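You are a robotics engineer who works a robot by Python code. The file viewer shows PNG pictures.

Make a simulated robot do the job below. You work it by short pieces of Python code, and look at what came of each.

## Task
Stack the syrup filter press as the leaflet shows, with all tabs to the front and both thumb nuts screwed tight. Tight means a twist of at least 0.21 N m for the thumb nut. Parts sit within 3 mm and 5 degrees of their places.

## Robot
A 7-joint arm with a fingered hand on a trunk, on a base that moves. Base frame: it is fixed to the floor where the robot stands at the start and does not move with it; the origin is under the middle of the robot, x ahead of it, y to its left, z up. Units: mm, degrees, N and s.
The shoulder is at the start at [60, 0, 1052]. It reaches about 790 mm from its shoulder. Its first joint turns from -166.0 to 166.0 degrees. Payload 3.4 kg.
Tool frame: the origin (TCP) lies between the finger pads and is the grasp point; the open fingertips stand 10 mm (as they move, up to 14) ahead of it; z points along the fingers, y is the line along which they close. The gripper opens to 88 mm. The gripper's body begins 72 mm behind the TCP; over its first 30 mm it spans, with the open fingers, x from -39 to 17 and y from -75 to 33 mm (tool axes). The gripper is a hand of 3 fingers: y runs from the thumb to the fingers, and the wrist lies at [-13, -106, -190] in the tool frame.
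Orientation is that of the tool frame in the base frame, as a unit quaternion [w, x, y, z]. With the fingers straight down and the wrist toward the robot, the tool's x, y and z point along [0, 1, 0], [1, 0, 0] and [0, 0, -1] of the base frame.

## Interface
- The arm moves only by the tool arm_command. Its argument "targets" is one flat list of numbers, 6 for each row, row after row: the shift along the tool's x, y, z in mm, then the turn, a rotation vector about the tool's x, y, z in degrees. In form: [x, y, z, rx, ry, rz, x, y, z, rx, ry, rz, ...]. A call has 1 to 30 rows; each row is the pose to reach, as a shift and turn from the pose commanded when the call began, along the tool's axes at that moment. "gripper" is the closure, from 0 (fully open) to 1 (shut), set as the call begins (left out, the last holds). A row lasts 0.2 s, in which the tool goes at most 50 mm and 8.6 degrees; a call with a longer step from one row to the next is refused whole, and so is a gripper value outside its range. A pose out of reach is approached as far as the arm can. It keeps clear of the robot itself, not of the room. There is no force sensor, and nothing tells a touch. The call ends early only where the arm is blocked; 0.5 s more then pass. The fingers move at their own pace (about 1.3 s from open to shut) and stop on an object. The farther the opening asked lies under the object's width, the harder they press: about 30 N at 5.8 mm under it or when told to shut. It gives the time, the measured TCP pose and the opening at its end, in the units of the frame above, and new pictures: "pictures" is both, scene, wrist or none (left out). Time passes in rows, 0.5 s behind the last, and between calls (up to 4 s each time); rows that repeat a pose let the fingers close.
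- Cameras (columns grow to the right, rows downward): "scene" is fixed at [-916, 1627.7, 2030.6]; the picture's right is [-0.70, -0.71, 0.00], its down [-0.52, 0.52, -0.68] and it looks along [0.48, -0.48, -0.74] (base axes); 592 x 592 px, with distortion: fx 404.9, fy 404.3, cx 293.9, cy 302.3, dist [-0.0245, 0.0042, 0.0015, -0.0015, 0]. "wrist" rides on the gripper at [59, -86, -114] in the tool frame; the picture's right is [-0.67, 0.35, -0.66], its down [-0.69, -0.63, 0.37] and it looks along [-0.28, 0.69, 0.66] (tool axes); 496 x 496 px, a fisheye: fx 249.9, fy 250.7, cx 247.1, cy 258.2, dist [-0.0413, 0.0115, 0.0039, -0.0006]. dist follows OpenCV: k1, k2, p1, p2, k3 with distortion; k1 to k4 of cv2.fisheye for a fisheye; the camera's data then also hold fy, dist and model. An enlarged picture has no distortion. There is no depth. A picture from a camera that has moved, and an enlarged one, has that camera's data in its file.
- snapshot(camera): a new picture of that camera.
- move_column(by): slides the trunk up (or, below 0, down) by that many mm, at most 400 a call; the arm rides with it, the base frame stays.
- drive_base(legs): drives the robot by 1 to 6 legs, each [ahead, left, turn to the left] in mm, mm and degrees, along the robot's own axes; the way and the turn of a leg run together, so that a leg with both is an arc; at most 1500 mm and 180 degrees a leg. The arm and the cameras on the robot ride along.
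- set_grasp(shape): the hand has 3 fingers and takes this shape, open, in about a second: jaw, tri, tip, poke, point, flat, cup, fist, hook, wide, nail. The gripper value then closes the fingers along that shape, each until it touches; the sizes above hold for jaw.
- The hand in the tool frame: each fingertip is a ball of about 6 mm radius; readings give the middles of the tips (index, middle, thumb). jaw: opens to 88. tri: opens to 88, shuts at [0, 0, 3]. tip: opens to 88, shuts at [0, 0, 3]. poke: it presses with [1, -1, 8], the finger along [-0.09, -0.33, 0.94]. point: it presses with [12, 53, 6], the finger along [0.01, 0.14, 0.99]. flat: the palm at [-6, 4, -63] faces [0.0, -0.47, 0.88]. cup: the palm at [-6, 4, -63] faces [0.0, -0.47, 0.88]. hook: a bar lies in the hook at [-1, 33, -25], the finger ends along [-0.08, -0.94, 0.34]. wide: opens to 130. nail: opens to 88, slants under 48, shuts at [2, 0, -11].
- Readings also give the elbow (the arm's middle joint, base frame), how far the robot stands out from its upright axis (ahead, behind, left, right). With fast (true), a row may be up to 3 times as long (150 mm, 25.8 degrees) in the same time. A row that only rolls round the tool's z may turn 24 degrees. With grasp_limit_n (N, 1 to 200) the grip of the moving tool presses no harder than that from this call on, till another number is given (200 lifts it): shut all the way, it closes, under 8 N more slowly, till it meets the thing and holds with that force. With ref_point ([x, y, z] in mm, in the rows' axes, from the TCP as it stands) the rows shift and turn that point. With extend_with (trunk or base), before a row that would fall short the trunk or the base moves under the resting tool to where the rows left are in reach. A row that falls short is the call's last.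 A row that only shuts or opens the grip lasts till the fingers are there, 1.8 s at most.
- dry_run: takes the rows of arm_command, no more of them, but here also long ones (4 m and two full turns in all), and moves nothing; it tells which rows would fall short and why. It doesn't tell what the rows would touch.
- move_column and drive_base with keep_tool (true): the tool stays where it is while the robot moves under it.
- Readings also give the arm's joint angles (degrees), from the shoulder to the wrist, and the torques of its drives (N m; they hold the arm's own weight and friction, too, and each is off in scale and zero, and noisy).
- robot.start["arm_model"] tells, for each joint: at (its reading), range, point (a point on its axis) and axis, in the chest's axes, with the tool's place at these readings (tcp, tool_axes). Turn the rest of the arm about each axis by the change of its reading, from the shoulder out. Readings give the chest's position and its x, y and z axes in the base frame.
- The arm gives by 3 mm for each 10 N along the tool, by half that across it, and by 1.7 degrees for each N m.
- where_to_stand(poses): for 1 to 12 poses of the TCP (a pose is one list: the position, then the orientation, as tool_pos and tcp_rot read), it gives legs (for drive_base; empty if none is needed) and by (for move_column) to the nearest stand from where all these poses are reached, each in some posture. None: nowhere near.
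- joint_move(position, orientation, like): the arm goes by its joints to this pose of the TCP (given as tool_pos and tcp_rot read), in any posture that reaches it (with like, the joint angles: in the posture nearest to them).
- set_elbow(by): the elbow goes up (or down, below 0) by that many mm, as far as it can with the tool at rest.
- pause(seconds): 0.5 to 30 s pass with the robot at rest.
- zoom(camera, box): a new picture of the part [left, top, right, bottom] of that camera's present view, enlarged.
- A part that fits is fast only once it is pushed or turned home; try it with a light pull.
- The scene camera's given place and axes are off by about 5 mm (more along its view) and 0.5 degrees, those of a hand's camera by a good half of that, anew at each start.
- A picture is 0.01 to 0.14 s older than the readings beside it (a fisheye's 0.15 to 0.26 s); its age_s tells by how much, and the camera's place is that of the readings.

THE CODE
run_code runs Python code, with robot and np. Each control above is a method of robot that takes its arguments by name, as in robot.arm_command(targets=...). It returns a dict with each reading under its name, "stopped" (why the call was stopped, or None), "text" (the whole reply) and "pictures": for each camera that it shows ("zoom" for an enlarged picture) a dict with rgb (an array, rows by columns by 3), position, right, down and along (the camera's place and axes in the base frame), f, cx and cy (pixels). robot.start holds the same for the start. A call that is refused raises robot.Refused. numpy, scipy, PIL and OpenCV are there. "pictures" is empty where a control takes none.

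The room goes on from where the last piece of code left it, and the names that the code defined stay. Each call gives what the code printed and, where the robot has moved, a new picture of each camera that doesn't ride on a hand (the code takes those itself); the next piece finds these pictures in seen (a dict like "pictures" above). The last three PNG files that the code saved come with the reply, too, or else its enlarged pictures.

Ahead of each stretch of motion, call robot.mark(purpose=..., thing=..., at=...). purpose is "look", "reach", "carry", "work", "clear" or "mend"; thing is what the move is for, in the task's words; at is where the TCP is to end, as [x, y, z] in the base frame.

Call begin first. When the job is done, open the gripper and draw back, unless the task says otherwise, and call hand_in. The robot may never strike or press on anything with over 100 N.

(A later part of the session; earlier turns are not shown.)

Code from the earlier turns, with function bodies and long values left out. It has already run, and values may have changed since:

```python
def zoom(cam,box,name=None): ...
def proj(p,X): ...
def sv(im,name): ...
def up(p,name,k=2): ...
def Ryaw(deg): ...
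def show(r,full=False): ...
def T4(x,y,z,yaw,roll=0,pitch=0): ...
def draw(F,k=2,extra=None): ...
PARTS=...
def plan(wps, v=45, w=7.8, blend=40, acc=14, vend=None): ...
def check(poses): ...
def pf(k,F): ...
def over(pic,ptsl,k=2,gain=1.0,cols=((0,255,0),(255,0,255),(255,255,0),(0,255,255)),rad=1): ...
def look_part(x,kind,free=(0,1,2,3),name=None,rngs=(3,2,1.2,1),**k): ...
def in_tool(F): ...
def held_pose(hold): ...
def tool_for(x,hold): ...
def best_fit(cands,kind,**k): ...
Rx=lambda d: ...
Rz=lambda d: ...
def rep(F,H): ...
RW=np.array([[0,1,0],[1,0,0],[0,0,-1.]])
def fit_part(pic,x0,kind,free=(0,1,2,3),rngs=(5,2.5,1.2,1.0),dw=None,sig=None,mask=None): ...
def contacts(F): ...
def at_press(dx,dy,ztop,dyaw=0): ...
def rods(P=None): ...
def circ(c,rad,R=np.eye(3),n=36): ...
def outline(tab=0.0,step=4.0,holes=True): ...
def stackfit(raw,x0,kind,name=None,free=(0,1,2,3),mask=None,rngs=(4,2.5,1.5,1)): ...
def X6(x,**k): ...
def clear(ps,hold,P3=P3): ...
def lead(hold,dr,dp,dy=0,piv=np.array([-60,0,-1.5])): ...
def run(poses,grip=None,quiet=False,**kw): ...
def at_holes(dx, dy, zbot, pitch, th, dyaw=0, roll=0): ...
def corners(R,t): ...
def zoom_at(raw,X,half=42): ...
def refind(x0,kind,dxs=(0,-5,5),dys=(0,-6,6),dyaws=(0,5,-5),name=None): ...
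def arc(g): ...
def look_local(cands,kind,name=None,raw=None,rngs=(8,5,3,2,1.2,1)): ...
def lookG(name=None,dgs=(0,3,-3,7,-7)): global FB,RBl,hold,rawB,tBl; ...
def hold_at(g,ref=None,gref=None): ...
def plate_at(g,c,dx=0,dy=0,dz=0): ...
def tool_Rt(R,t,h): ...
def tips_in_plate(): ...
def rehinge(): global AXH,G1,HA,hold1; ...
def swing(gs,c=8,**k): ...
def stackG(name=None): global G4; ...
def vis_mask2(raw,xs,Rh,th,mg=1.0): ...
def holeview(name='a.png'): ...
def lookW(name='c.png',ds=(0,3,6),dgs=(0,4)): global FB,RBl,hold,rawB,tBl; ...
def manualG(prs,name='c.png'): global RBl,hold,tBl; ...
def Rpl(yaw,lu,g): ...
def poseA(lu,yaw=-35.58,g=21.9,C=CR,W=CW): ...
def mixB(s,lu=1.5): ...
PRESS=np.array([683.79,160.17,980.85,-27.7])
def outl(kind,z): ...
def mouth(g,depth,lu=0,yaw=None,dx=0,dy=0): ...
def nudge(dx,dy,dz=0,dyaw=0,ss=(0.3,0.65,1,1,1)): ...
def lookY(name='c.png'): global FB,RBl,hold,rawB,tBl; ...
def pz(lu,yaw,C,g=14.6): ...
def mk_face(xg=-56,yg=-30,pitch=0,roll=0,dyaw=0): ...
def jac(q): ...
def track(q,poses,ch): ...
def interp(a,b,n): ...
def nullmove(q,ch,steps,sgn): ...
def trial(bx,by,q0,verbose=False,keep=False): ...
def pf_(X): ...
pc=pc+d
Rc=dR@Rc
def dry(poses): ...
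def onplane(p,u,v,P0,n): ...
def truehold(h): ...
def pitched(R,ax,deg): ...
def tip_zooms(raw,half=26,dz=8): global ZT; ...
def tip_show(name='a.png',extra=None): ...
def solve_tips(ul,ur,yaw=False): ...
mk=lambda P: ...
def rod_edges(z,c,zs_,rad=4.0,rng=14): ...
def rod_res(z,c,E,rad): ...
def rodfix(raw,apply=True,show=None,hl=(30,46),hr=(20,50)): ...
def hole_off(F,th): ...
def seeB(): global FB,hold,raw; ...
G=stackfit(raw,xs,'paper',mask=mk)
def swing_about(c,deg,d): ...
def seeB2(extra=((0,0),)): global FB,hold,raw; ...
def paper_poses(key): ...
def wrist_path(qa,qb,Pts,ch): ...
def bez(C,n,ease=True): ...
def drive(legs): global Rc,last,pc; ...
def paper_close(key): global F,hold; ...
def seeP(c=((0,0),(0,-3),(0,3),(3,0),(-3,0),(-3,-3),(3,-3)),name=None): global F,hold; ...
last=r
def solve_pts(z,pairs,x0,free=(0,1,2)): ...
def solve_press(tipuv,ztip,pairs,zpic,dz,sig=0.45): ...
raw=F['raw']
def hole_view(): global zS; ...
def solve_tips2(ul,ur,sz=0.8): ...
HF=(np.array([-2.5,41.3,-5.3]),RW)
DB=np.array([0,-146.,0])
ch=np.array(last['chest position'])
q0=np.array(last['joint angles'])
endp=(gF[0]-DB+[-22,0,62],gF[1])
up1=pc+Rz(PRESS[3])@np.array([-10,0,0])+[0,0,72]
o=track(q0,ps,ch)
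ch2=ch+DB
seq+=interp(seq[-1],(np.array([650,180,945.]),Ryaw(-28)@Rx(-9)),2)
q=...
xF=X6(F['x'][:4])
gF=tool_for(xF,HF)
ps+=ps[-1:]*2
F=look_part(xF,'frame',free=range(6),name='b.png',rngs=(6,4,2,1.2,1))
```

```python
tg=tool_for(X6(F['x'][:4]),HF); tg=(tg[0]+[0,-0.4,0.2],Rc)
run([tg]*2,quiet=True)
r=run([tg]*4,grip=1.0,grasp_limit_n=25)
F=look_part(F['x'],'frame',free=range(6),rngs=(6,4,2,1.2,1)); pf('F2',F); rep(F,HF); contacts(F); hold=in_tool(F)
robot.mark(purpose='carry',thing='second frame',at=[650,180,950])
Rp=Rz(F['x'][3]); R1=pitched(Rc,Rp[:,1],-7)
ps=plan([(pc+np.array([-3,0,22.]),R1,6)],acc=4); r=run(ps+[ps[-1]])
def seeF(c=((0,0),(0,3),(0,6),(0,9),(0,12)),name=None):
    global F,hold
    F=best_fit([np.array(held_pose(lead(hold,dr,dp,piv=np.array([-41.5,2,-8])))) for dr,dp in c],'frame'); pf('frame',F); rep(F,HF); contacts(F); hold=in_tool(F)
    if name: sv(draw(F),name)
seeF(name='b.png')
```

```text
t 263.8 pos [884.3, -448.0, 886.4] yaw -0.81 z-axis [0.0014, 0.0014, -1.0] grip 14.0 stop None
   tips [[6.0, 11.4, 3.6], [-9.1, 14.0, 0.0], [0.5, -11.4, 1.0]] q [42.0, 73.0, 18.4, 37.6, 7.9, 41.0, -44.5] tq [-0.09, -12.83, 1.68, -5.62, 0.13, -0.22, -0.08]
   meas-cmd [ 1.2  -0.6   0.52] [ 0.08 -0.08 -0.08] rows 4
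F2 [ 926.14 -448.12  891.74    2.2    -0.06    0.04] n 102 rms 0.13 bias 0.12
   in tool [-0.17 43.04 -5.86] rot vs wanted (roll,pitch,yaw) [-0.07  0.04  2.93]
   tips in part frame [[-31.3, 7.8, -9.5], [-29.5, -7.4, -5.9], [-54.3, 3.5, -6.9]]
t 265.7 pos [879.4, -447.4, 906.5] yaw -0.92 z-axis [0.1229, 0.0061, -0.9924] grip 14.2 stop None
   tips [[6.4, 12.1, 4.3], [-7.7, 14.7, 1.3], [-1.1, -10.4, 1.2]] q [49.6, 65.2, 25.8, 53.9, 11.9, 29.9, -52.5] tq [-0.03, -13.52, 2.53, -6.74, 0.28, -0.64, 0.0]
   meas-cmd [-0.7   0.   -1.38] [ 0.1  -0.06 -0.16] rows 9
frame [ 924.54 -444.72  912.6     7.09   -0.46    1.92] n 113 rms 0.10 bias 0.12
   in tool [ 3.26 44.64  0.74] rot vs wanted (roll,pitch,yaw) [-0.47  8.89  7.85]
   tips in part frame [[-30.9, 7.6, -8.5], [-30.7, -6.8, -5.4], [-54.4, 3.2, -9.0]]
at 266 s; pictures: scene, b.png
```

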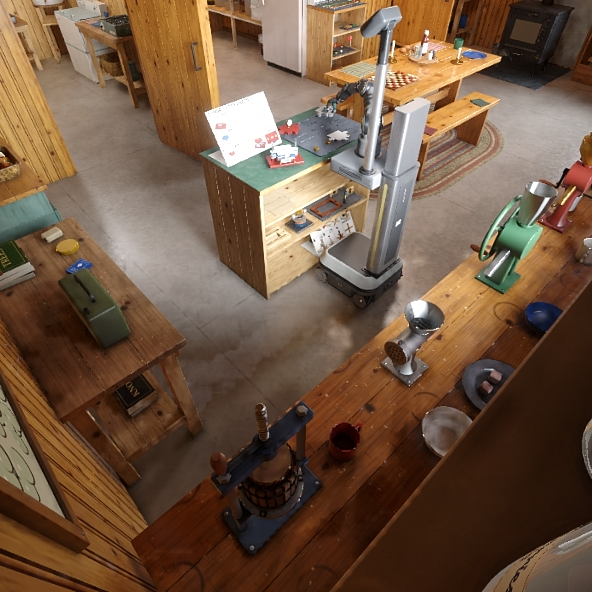

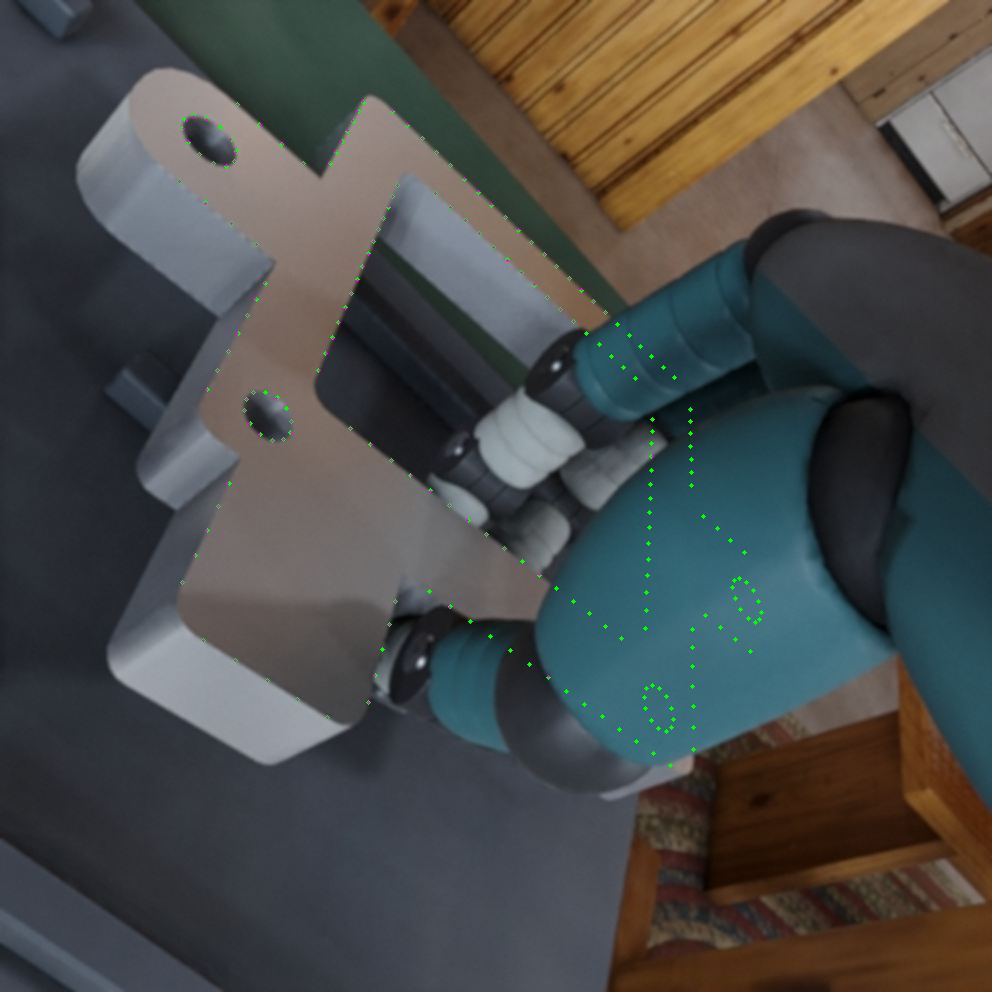

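```python
r=robot.pause(seconds=0.6); last=r; show(r); seeF(c=((0,0),))
PRESS[:]=[686.7,158.8,981.0,-27.75]
PF3=np.c_[outline(28,holes=False)[0][:,:2],-16+0*outline(28,holes=False)[0][:,0]]
x0=np.array(held_pose(hold))
tg=tool_for(at_holes(0,0,PRESS[2]+9,0,16),hold)
wa_=tool_for([x0[0]-45,x0[1]+35,1010,x0[3]-3,0,0],hold); wb_=tool_for([765,0,PRESS[2]+16+30,-14,0,0],hold); wc_=tool_for(X6(at_press(0,-10,PRESS[2]+16+24)),hold)
ps=plan([wa_,wb_,wc_,tg],v=38,acc=9,blend=[70,80,12]); ps+=ps[-1:]*2; print(len(ps),clear(ps,hold,PF3),dry(ps))
ch=np.array(last['chest position']); q0=np.array(last['joint angles'])
for (p,R),(q,e) in list(zip(ps,track(q0,ps,ch)))[1::3]: print(p.round(0),q.round(0),round(e,1))
```

```text
t 266.3 pos [878.9, -446.9, 907.0] yaw -0.92 z-axis [0.1229, 0.0061, -0.9924] grip 14.2 stop None
   tips [[5.0, 11.8, 4.0], [-8.3, 13.9, 0.0], [2.0, -11.7, 2.1]] q [49.8, 64.9, 25.9, 54.4, 11.9, 29.8, -52.5] tq [-0.37, -13.05, 2.37, -7.04, 0.21, -0.55, 0.02]
frame [ 924.29 -447.94  912.52    1.77    0.06    1.63] n 114 rms 0.11 bias 0.12
   in tool [ 0.04 44.43  0.78] rot vs wanted (roll,pitch,yaw) [-0.18  8.63  2.49]
   tips in part frame [[-31.5, 6.4, -8.0], [-30.6, -7.0, -3.9], [-55.2, 4.4, -9.7]]
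25 12.727861657848292 every row is in reach
[ 870. -439.  930.] [ 51.  59.  27.  62.  13.  28. -51.] 0.0
[ 831. -385.  999.] [ 56.  37.  30.  88.  17.  21. -46.] 0.0
[ 800. -278. 1009.] [ 46.  18.  28. 111.  20.   9. -34.] 0.0
[ 771. -169. 1014.] [-28.   6. -33. 124. -18.   5.  25.] 0.0
[ 742.  -61. 1018.] [-90.   7. -75. 127. -56.  19.  82.] 0.0
[ 705.   45. 1019.] [-100.   16.  -65.  121.  -45.   34.   92.] 0.0
[ 658.  143. 1016.] [-101.   29.  -54.  106.  -29.   52.   98.] 0.0
[ 649.  181. 1000.] [-99.  36. -49.  97. -23.  56. 100.] 0.0
at 266 s; pictures: scene, 1134_zoom.png
```

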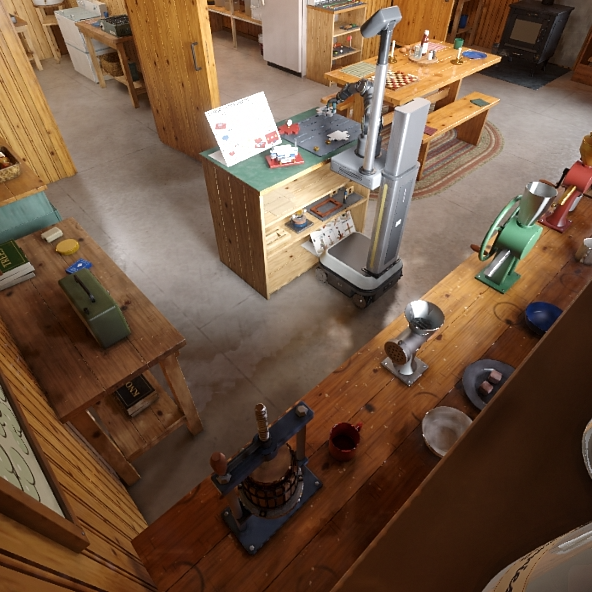

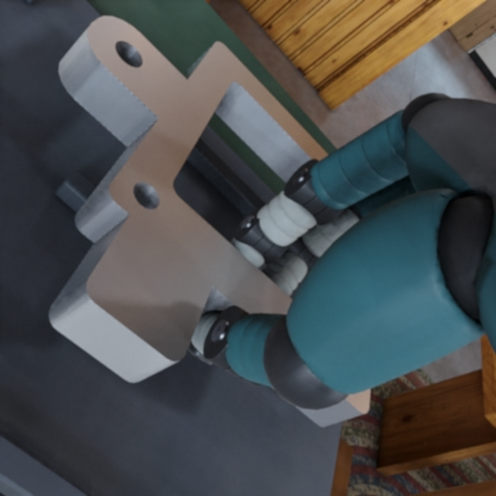

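```python
for k in range(2):
    r=robot.pause(seconds=0.5); last=r; show(r)
    F=best_fit([np.array(held_pose(lead(hold,0,0,dy,piv=np.array([-41.5,2,-8])))) for dy in (0,3,6,-3)],'frame'); pf('frame',F); rep(F,HF); contacts(F); hold=in_tool(F)
```

```text
t 266.8 pos [878.9, -446.9, 907.0] yaw -0.92 z-axis [0.1229, 0.0061, -0.9924] grip 14.3 stop None
   tips [[5.0, 11.8, 4.0], [-9.0, 13.5, -0.2], [2.5, -10.3, 0.7]] q [49.8, 64.9, 25.9, 54.3, 11.9, 29.8, -52.5] tq [-0.34, -13.0, 2.46, -6.99, 0.22, -0.6, 0.02]
frame [ 923.86 -451.28  912.12   -3.56    2.08    1.78] n 100 rms 0.14 bias 0.12
   in tool [-3.31 44.    1.11] rot vs wanted (roll,pitch,yaw) [ 1.59  8.71 -3.  ]
   tips in part frame [[-31.8, 6.5, -8.0], [-30.0, -7.3, -3.1], [-53.9, 2.9, -8.0]]
t 267.3 pos [878.9, -446.9, 907.0] yaw -0.92 z-axis [0.1229, 0.0061, -0.9924] grip 14.3 stop None
   tips [[5.0, 11.8, 4.0], [-9.0, 13.5, -0.2], [2.5, -10.3, 0.7]] q [49.8, 64.9, 25.9, 54.3, 11.9, 29.8, -52.5] tq [-0.27, -13.07, 2.4, -6.92, 0.2, -0.62, 0.01]
frame [ 924.   -450.75  912.11   -2.49    1.78    1.93] n 101 rms 0.13 bias 0.12
   in tool [-2.78 44.12  1.13] rot vs wanted (roll,pitch,yaw) [ 1.34  8.89 -1.91]
   tips in part frame [[-31.7, 6.6, -8.0], [-30.2, -7.3, -3.2], [-54.0, 3.4, -8.1]]
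at 267 s; pictures: scene, 1139_zoom.png, 1142_zoom.png
```

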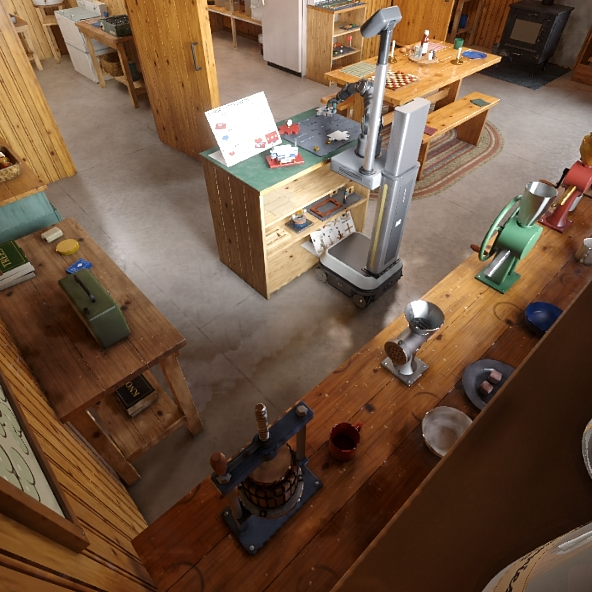

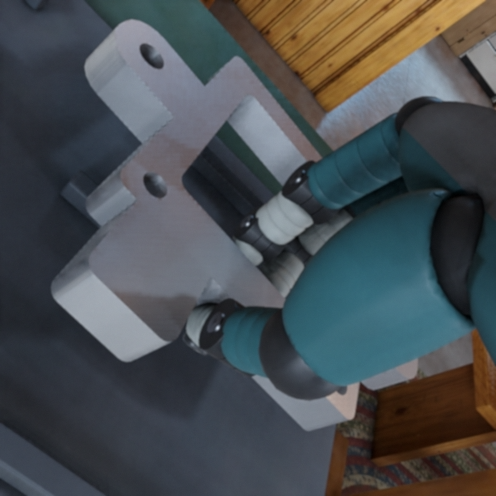

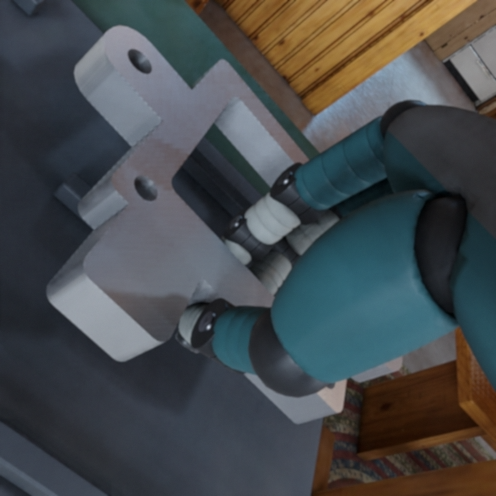

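```python
x0=np.array(held_pose(hold))
tg=tool_for(at_holes(0,0,PRESS[2]+9,0,16),hold)
def fp(x): return tool_for(X6(x),hold)
wl=[fp([x0[0]-30,x0[1]+40,1000,x0[3]-3]),fp([868,-150,1022,-14]),fp([770,30,1027,-24]),fp(at_press(0,-10,PRESS[2]+16+24)),tg]
ps=plan(wl,v=36,acc=8,blend=[60,100,70,12]); ps+=ps[-1:]*2; print(len(ps),clear(ps,hold,PF3),dry(ps))
for (p,R),(q,e) in list(zip(ps,track(q0,ps,ch)))[1::2]:
    X=p+(R@(hold[0]+PF3@hold[1].T).T).T; m=X[X[:,1]>-10]
    print(p.round(0),q.round(0),round(e,1),'zmin',X[:,2].min().round(0),'xmax at y>-10',m[:,0].max().round(0) if len(m) else None)
```

```text
27 12.72786350297183 every row is in reach
[ 873. -438.  927.] [ 50.  59.  26.  61.  12.  28. -51.] 0.0 zmin 913.0 xmax at y>-10 None
[ 858. -413.  970.] [ 52.  47.  27.  75.  14.  23. -48.] 0.0 zmin 959.0 xmax at y>-10 None
[ 846. -353.  998.] [ 47.  34.  25.  90.  15.  16. -40.] 0.0 zmin 988.0 xmax at y>-10 None
[ 839. -284. 1004.] [ 33.  25.  15. 101.  14.  10. -27.] 0.0 zmin 994.0 xmax at y>-10 None
[ 832. -215. 1010.] [  3.  19.  -7. 108.   7.   8.  -6.] 0.0 zmin 1000.0 xmax at y>-10 None
[ 819. -148. 1014.] [-37.  18. -40. 112.  -5.   9.  19.] 0.0 zmin 1004.0 xmax at y>-10 None
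[ 796.  -82. 1018.] [-69.  23. -63. 115. -10.  13.  39.] 0.0 zmin 1007.0 xmax at y>-10 None
[ 766.  -20. 1019.] [-89.  29. -74. 116. -10.  20.  52.] 0.0 zmin 1009.0 xmax at y>-10 865.0
[ 732.   41. 1020.] [-101.   36.  -77.  114.   -7.   30.   62.] 0.0 zmin 1010.0 xmax at y>-10 835.0
[ 695.   99. 1019.] [-109.   41.  -76.  110.   -4.   39.   70.] 0.0 zmin 1009.0 xmax at y>-10 798.0
[ 659.  150. 1016.] [-113.   46.  -74.  104.   -1.   48.   76.] 0.0 zmin 1006.0 xmax at y>-10 762.0
[ 647.  177. 1005.] [-113.   49.  -71.   99.    0.   51.   79.] 0.0 zmin 995.0 xmax at y>-10 750.0
[ 648.  180. 1000.] [-112.   50.  -70.   99.    1.   51.   79.] 0.0 zmin 990.0 xmax at y>-10 751.0
at 267 s; pictures: scene
```

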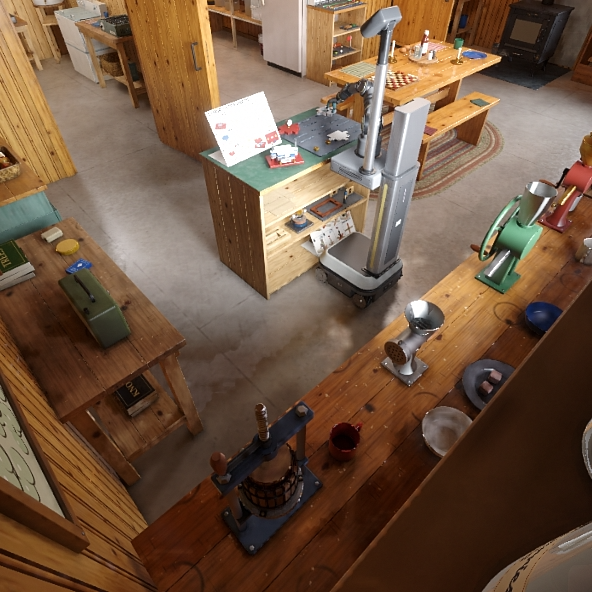

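```python
wl=[fp([x0[0]-25,x0[1]+40,1005,x0[3]-2,0,4]),fp([870,-150,1040,-13,0,9]),fp([770,30,1036,-23,0,5]),fp(at_press(0,-10,PRESS[2]+16+24)),tg]
ps=plan(wl,v=36,acc=8,blend=[60,100,70,12]); ps+=ps[-1:]*2; print(len(ps),clear(ps,hold,PF3),dry(ps))
for (p,R),(q,e) in list(zip(ps,track(q0,ps,ch)))[1::2]:
    X=p+(R@(hold[0]+PF3@hold[1].T).T).T; m=X[X[:,1]>-10]
    print(p.round(0),q.round(0),round(e,1),'zmin',X[:,2].min().round(0),'xmax at y>-10',m[:,0].max().round(0) if len(m) else None)
```

```text
27 12.72786350297183 every row is in reach
[ 875. -438.  928.] [ 49.  60.  25.  59.  12.  29. -50.] 0.0 zmin 913.0 xmax at y>-10 None
[ 862. -415.  975.] [ 48.  49.  23.  69.  12.  29. -45.] 0.0 zmin 958.0 xmax at y>-10 None
[ 850. -357. 1009.] [ 42.  35.  19.  82.  11.  26. -34.] 0.0 zmin 991.0 xmax at y>-10 None
[ 843. -288. 1019.] [ 30.  27.  13.  92.   6.  23. -20.] 0.0 zmin 999.0 xmax at y>-10 None
[ 835. -219. 1029.] [14. 20.  4. 98. -2. 23. -1.] 0.0 zmin 1007.0 xmax at y>-10 None
[ 821. -151. 1036.] [ -3.  16.  -4. 102. -15.  25.  21.] 0.0 zmin 1013.0 xmax at y>-10 None
[ 798.  -85. 1038.] [-19.  12. -10. 107. -29.  29.  46.] 0.0 zmin 1016.0 xmax at y>-10 None
[ 767.  -22. 1037.] [-32.  10. -10. 111. -42.  35.  69.] 0.0 zmin 1016.0 xmax at y>-10 864.0
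[ 733.   39. 1033.] [-41.  11.  -7. 111. -49.  44.  86.] 0.0 zmin 1015.0 xmax at y>-10 835.0
[ 695.   98. 1026.] [-50.  14.  -3. 109. -52.  54. 100.] 0.0 zmin 1011.0 xmax at y>-10 798.0
[ 659.  150. 1019.] [-57.  20.   0. 104. -52.  63. 109.] 0.0 zmin 1007.0 xmax at y>-10 762.0
[ 647.  177. 1006.] [-60.  25.   1.  99. -52.  66. 113.] 0.0 zmin 995.0 xmax at y>-10 750.0
[ 648.  180. 1000.] [-60.  26.   1.  99. -53.  66. 113.] 0.0 zmin 990.0 xmax at y>-10 751.0
at 267 s; pictures: scene
```

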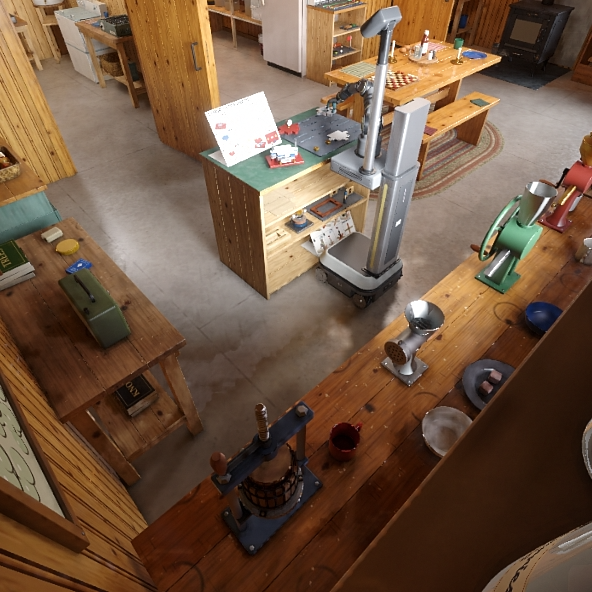

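```python
wl=[fp([x0[0]-28,x0[1]+40,1005,x0[3]-2,0,4]),fp([852,-150,1042,-13,0,9]),fp([762,30,1036,-23,0,5]),fp(at_press(0,-10,PRESS[2]+16+24)),tg]
ps=plan(wl,v=34,acc=8,blend=[60,100,70,12]); ps+=ps[-1:]*2; print(len(ps),clear(ps,hold,PF3)); assert check(ps) and len(ps)<=30
print(track(q0,ps,ch)[-1][0].round(0))
robot.mark(purpose='carry',thing='second frame',at=[float(v) for v in ps[-1][0]])
run(ps)
def seeF(name=None):
    global F,hold,raw
    F=best_fit([np.array(held_pose(lead(hold,0,dp,dy,piv=np.array([-41.5,2,-8])))) for dy,dp in ((0,0),(3,0),(-3,0),(6,0),(-6,0),(0,3),(0,-3))],'frame'); pf('frame',F); rep(F,HF); contacts(F); hold=in_tool(F); raw=F['raw']
    if name: sv(draw(F),name)
seeF('c.png'); up(raw,'w.png'); zoom('scene',[268,122,308,162],'s.png');
```

```text
28 12.72786350297183
[-54.  26.   8.  99. -55.  67. 115.]
t 273.5 pos [650.3, 182.2, 998.8] yaw -25.63 z-axis [0.1325, -0.091, -0.987] grip 14.2 stop None
   tips [[4.8, 11.2, 3.8], [-8.6, 13.6, 0.6], [0.3, -12.6, 2.1]] q [-52.2, 26.7, 9.4, 98.3, -56.3, 67.6, 115.1] tq [-0.23, -9.74, 0.32, -6.06, -0.65, 0.45, 0.03]
   meas-cmd [ 1.8   1.88 -1.44] [-0.04 -0.29  0.1 ] rows 28
frame [ 688.17  161.77 1004.1   -22.29    0.78    1.83] n 99 rms 0.15 bias 0.12
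   in tool [ 0.59 43.87  2.92] rot vs wanted (roll,pitch,yaw) [ 2.49 10.67  3.5 ]
   tips in part frame [[-31.6, 6.0, -7.1], [-30.7, -7.3, -3.0], [-55.6, 3.0, -9.7]]
at 274 s; pictures: scene, c.png, w.png, s.png
```

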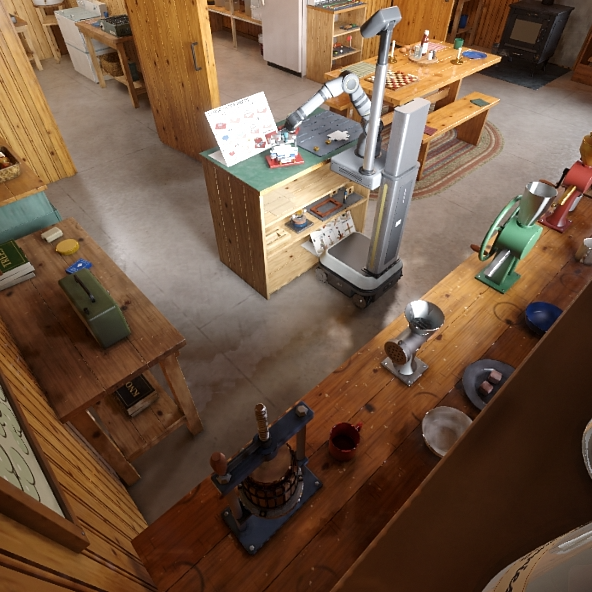

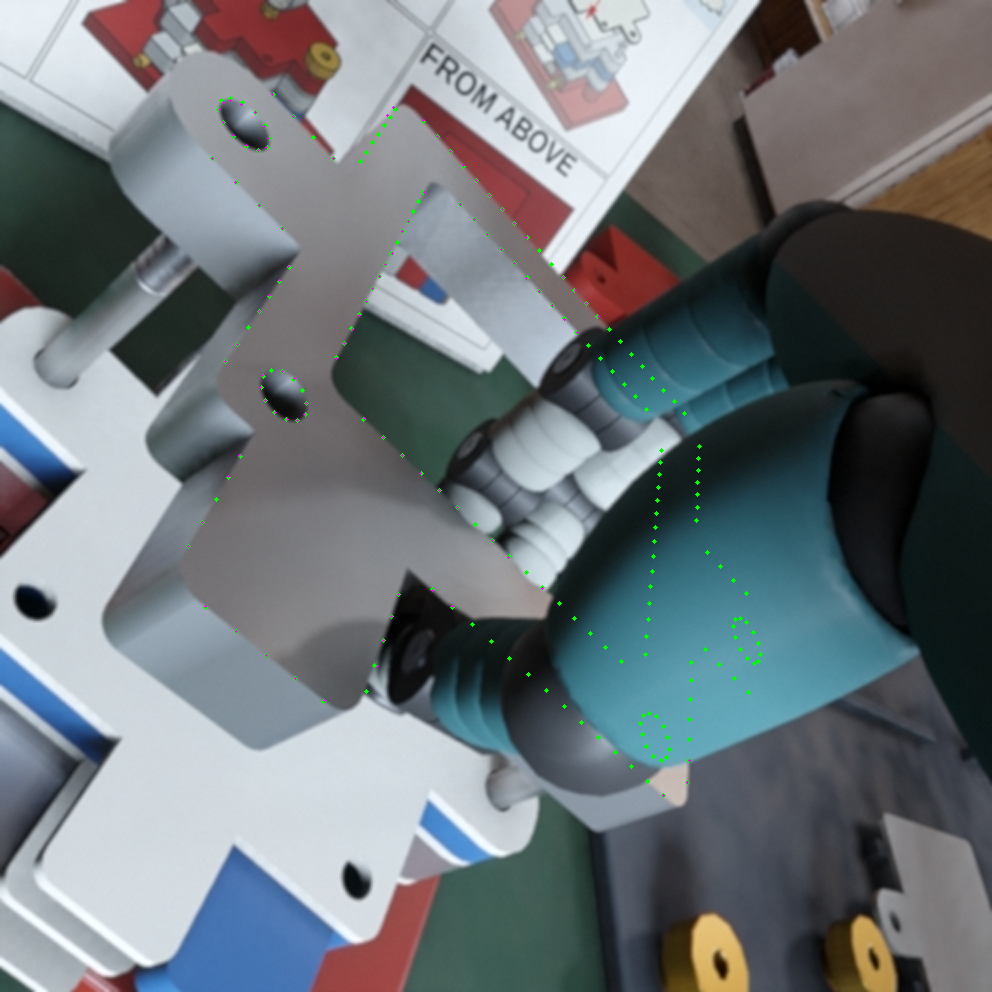

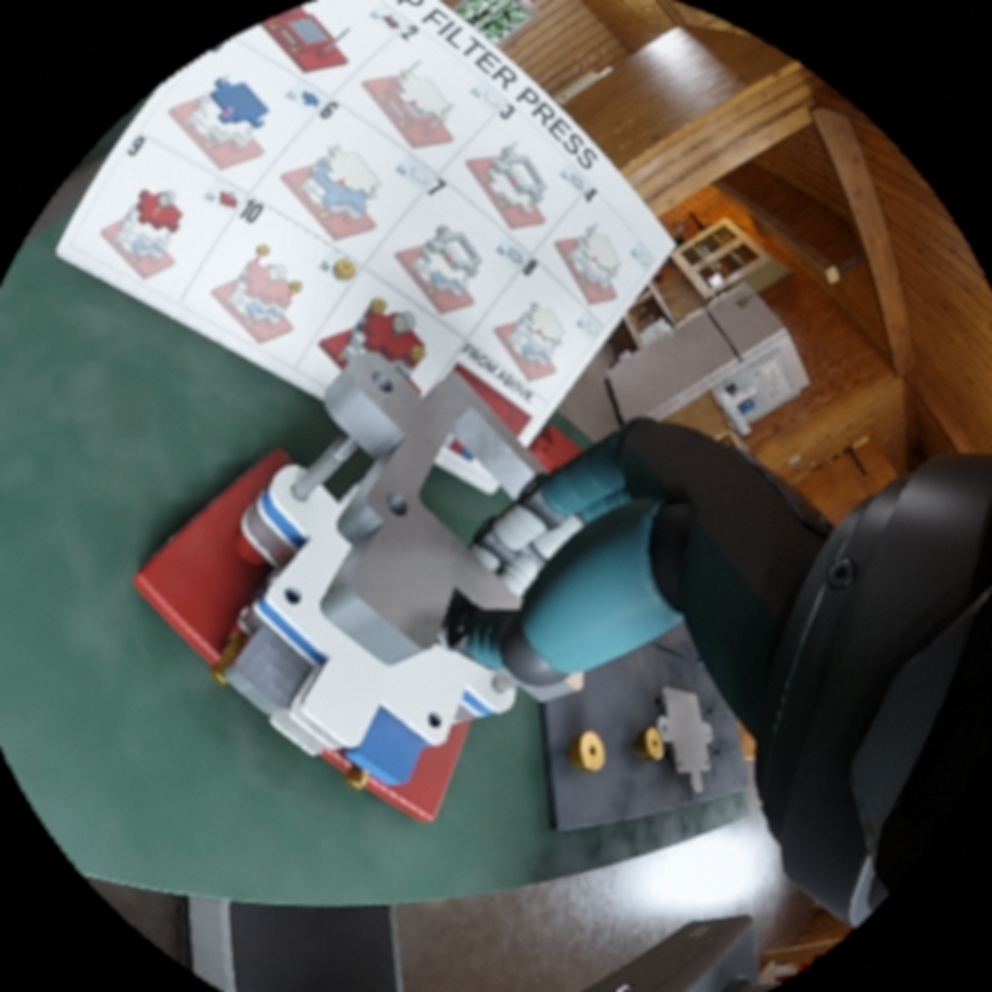

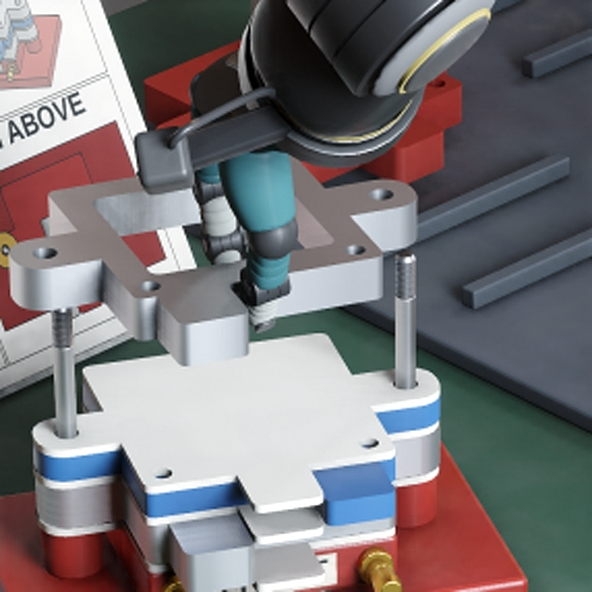

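```python
def stackP(raw,name=None,rngs=(6,4,2.5,1.5,1)):
    global G
    xs=X6(at_press(0,0,PRESS[2]-51.66))
    mk=lambda P:(P[:,0]<-42)|((P[:,0]<-10)&(np.abs(P[:,1])>48))
    G=stackfit(raw,xs,'paper',name=name,mask=mk,rngs=rngs)
    PRESS[:3]=G['x'][:3]+[-0.35,0.15,51.66]; print('PRESS',PRESS)
def rodshift(raw,i,h,half=26,show=None):
    c=rods()[i]; Z=zoom_at(raw,c[None]-[0,0,np.mean(h)],half=half); E=rod_edges(Z,c,PRESS[2]-np.arange(*h,1.5))
    r=rod_res(Z,c,E,4.0); s=np.array([e[1] for e in E]); v=r*s
    n_,cc=max([(np.sum(np.abs(v[s>0]-x)<0.2)*np.sum(np.abs(v[s<0]-x)<0.2)+0.01*np.sum(np.abs(v-x)<0.2),x) for x in v]); cc=v[np.abs(v-cc)<0.25].mean()
    w=c-raw['position']; n=np.cross(w,[0,0,1.]); n/=np.linalg.norm(n); print('  rod',i,'shift',round(cc,2),'along (press axes)',(Rz(PRESS[3]).T@n).round(2),'support',n_)
    if show: sv(over(Z,[np.array([e[2] for e in E]),proj(Z,circ(c-[0,0,17.3],4)),proj(Z,circ(c-[0,0,51.66],4))],rad=2),show)
    return cc*n
stackP(raw,'c.png'); rodshift(raw,0,(20,46),show='a.png'); rodshift(raw,1,(44,52),half=20,show='b.png'); hole_off(F,16)
```

```text
stack paper [682.34 157.46 930.5  -26.55   0.     0.  ] n 35 rms 0.21 bias 0.25
PRESS [681.99 157.61 982.16 -27.75]
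  rod 0 shift 0.79 along (press axes) [ 0.04 -1.    0.  ] support 306.35
  rod 1 shift -0.13 along (press axes) [-0.66 -0.75  0.  ] support 12.07
   hole-rod in press axes [-3.43  6.41  6.87]
   hole-rod in press axes [9.45 7.04 5.02]
at 274 s; pictures: c.png, a.png, b.png
```

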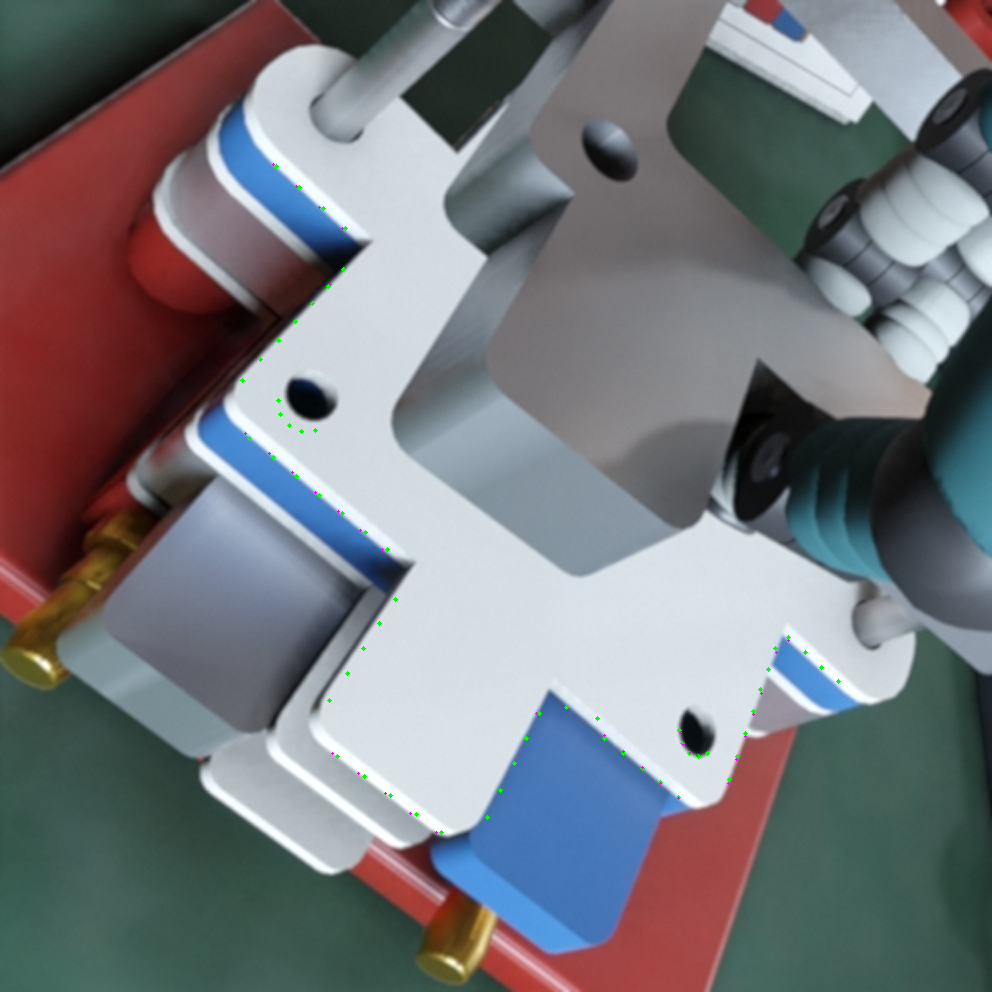

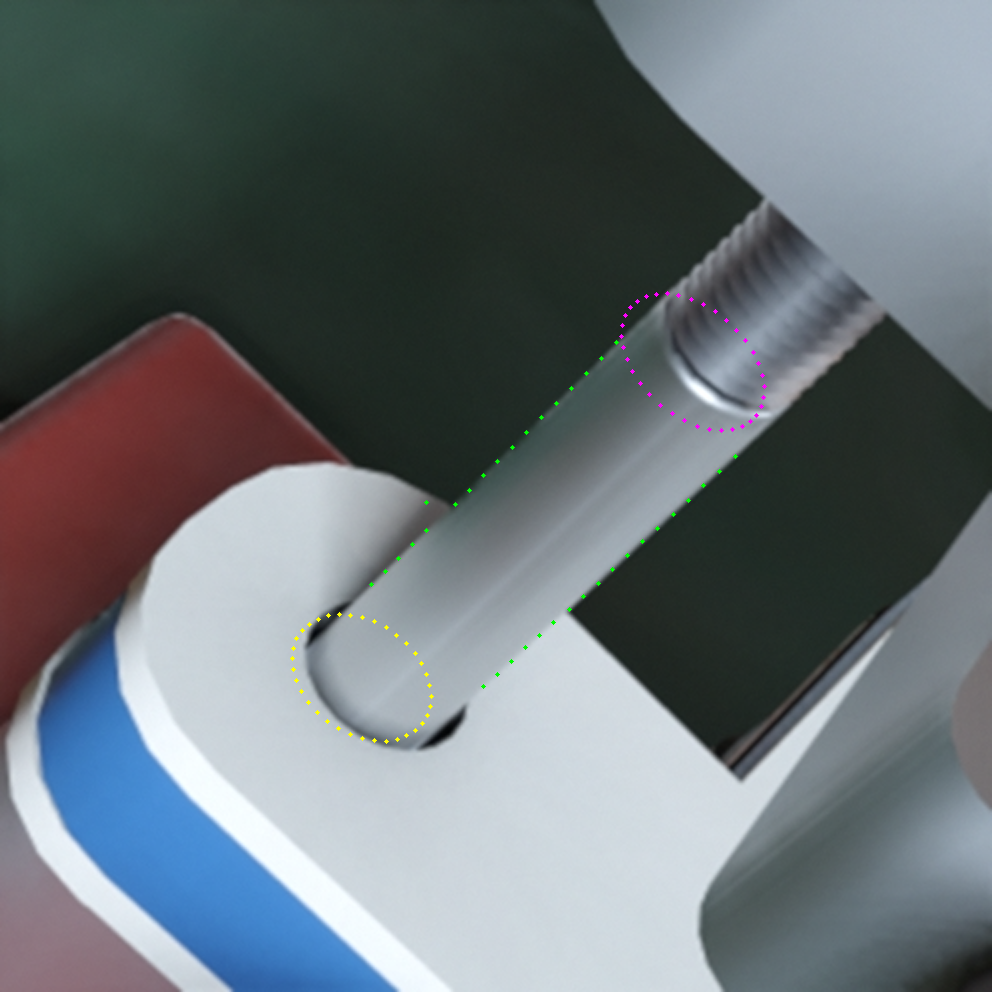

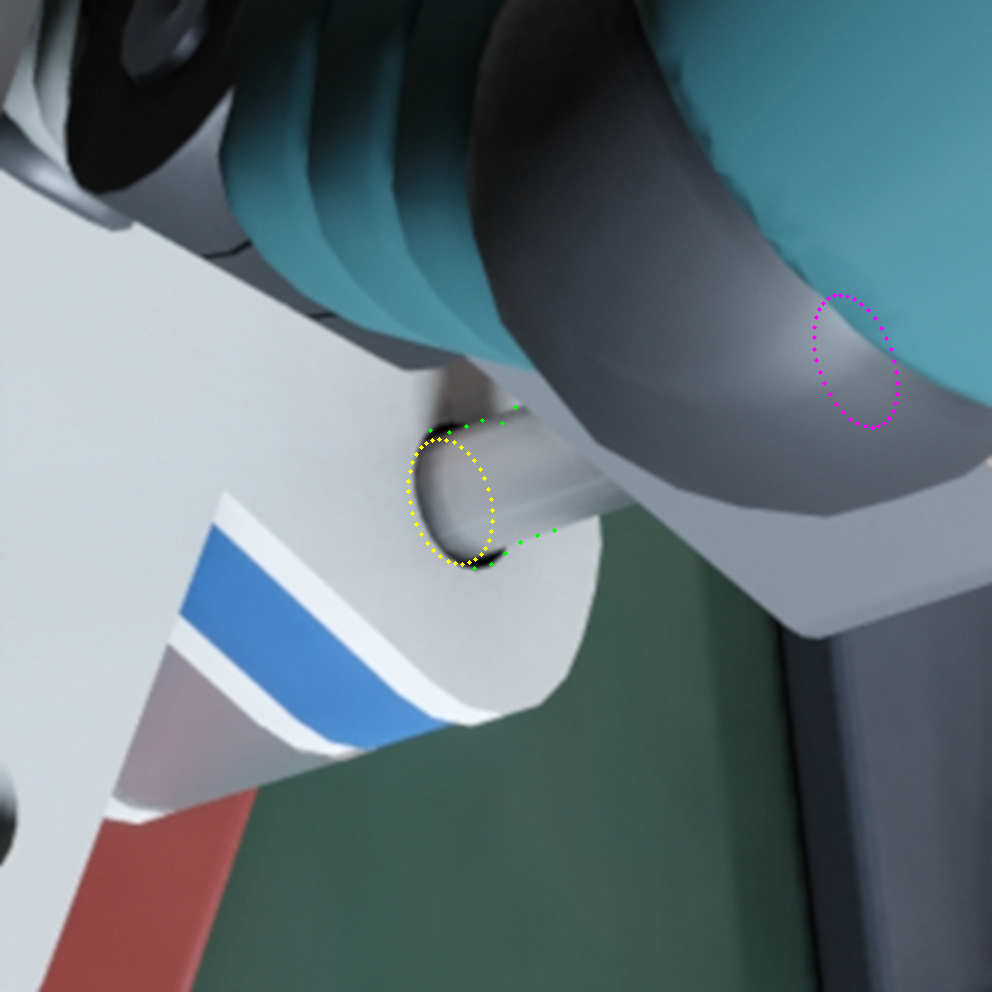

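```python
z=G['pic']
pairs=[((-41,41,0),(312,398)),((-41,-41,0),(697,731)),((-13,50,0),(371,238)),((-50,14,0),(415,561)),((-50,-14,0),(555,680)),((-13,-50,0),(788,624)),((13,50,0),(458,150))]
x=solve_pts(z,pairs,G['x'],free=(0,1,2,3))
mkS=lambda P:(P[:,0]<-35)|((P[:,0]<-10)&(np.abs(P[:,1])>48))
G=fit_part(z,x,'paper',free=(0,1,2,3),rngs=(1.5,1.2,1),mask=mkS); pf('paper',G); sv(draw(G),'c.png')
PRESS[:3]=G['x'][:3]+[-0.35,0.15,51.66]; print(PRESS)
rodshift(raw,0,(20,46),show='a.png'); rodshift(raw,1,(44,52),half=20); hole_off(F,16)
```

```text
pts [682.33 157.11 931.71 -27.76   0.     0.  ] [-1.04 -1.18  0.64  0.34  1.08  0.1   0.34  0.82 -0.4  -0.31 -0.04 -0.59 -0.52  0.9 ]
paper [682.78 156.45 930.75 -27.88   0.     0.  ] n 64 rms 0.11 bias 0.25
[682.43 156.6  982.41 -27.75]
  rod 0 shift 0.07 along (press axes) [ 0.03 -1.    0.  ] support 324.36
  rod 1 shift -0.11 along (press axes) [-0.66 -0.75  0.  ] support 25.1
   hole-rod in press axes [-4.3   7.1   6.63]
   hole-rod in press axes [8.59 7.73 4.78]
at 274 s; pictures: c.png, a.png
```

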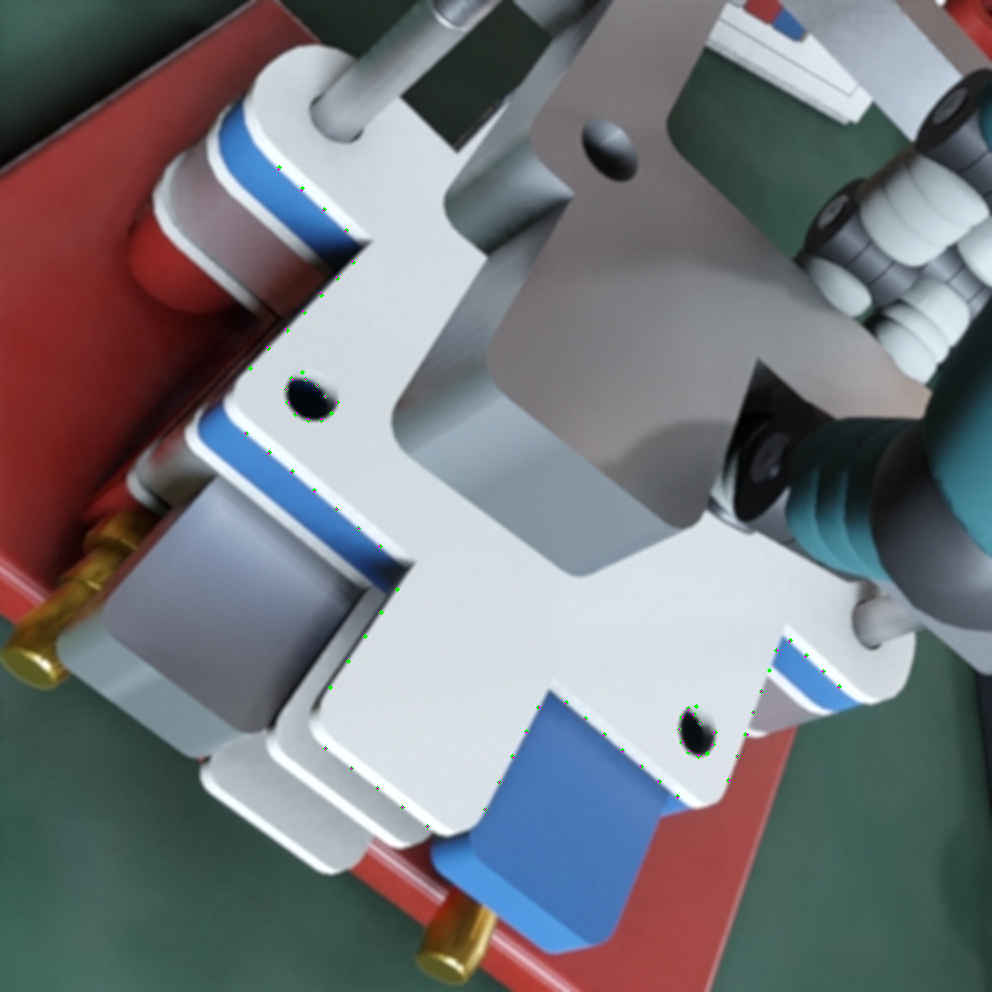

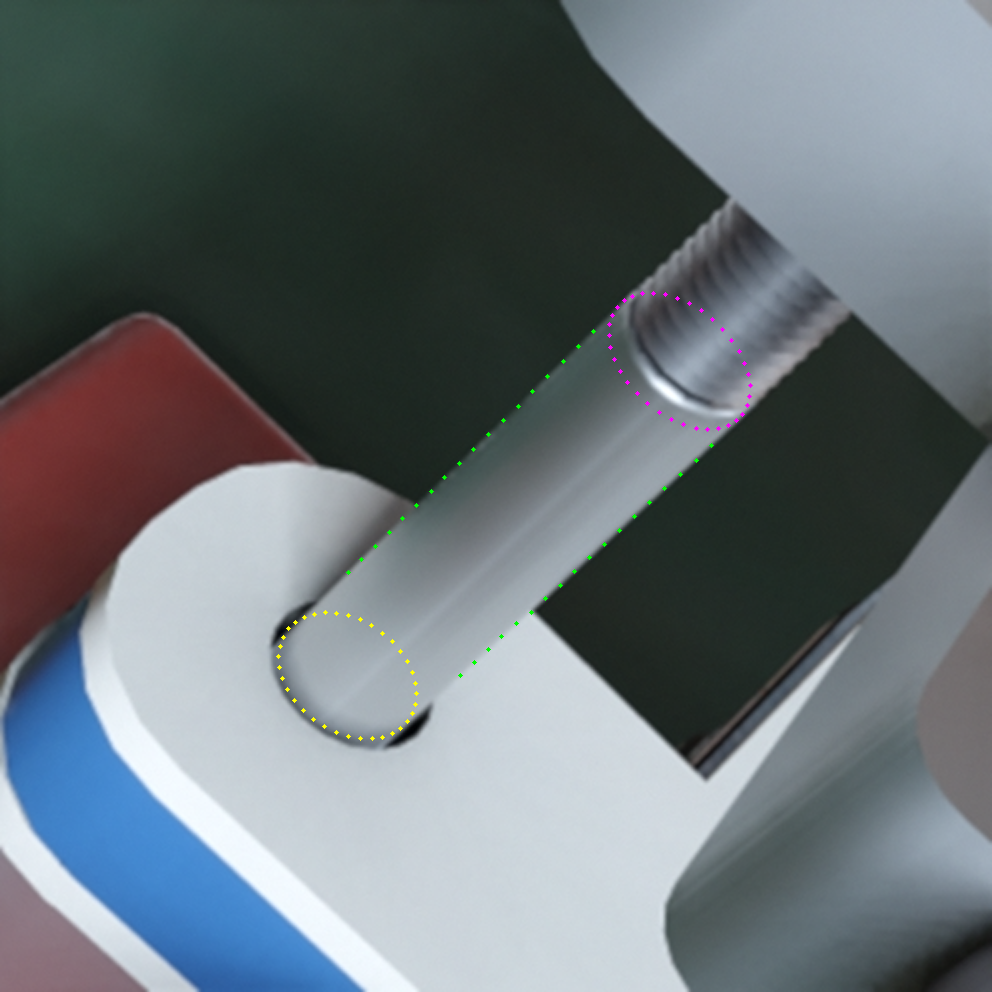

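```python
def stackP(raw,name=None):
    global G
    xs=X6(at_press(0.35,-0.15,PRESS[2]-51.66),yaw=-27.88); pic=zoom_at(raw,corners(*T4(*xs))); best=None
    for dx in (0,-1.5,1.5):
        for dy in (0,-1.5,1.5):
            for dz in (0,-1.5,1.5):
                try: g=fit_part(pic,xs+[dx,dy,dz,0,0,0],'paper',free=(0,1,2,3),rngs=(1.8,1.2,1),mask=mkS)
                except Exception: continue
                if best is None or g['n']-100*g['rms']>best['n']-100*best['rms']: best=g
    G=best; pf('stack',G); PRESS[:3]=G['x'][:3]+[-0.35,0.15,51.66]
    if name: sv(draw(G),name)
w=tool_for(at_holes(0,0,PRESS[2]+3,0,16),hold)
robot.mark(purpose='carry',thing='second frame',at=[float(v) for v in w[0]])
ps=plan([w],v=10,w=2.5,acc=6); ps+=ps[-1:]*3; run(ps)
seeF('c.png'); stackP(raw); rodshift(raw,0,(20,46)); hole_off(F,16)
```

```text
t 276.0 pos [645.5, 178.5, 995.6] yaw -31.20 z-axis [0.139, -0.1298, -0.9818] grip 14.7 stop None
   tips [[4.4, 10.3, 5.0], [-9.2, 13.1, 0.1], [-0.6, -12.6, 1.7]] q [-54.1, 29.5, 8.9, 95.4, -55.0, 73.4, 118.8] tq [-0.32, -9.69, 0.37, -6.0, -0.66, 0.58, 0.03]
   meas-cmd [ 0.7  -0.21 -0.53] [-0.04  0.02 -0.15] rows 7
frame [ 681.73  156.88 1002.12  -27.79   -1.52   -0.69] n 105 rms 0.15 bias 0.12
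   in tool [ 0.43 43.27  2.09] rot vs wanted (roll,pitch,yaw) [0.99 9.93 3.58]
   tips in part frame [[-31.7, 5.9, -8.6], [-30.6, -7.7, -3.1], [-55.1, 2.4, -9.3]]
stack [685.71 157.53 929.99 -27.73   0.     0.  ] n 59 rms 0.08 bias 0.25
  rod 0 shift -0.06 along (press axes) [-0. -1.  0.] support 306.35
   hole-rod in press axes [-2.58 -2.85  2.68]
   hole-rod in press axes [-2.71 -2.8   6.28]
at 276 s; pictures: scene, c.png
```

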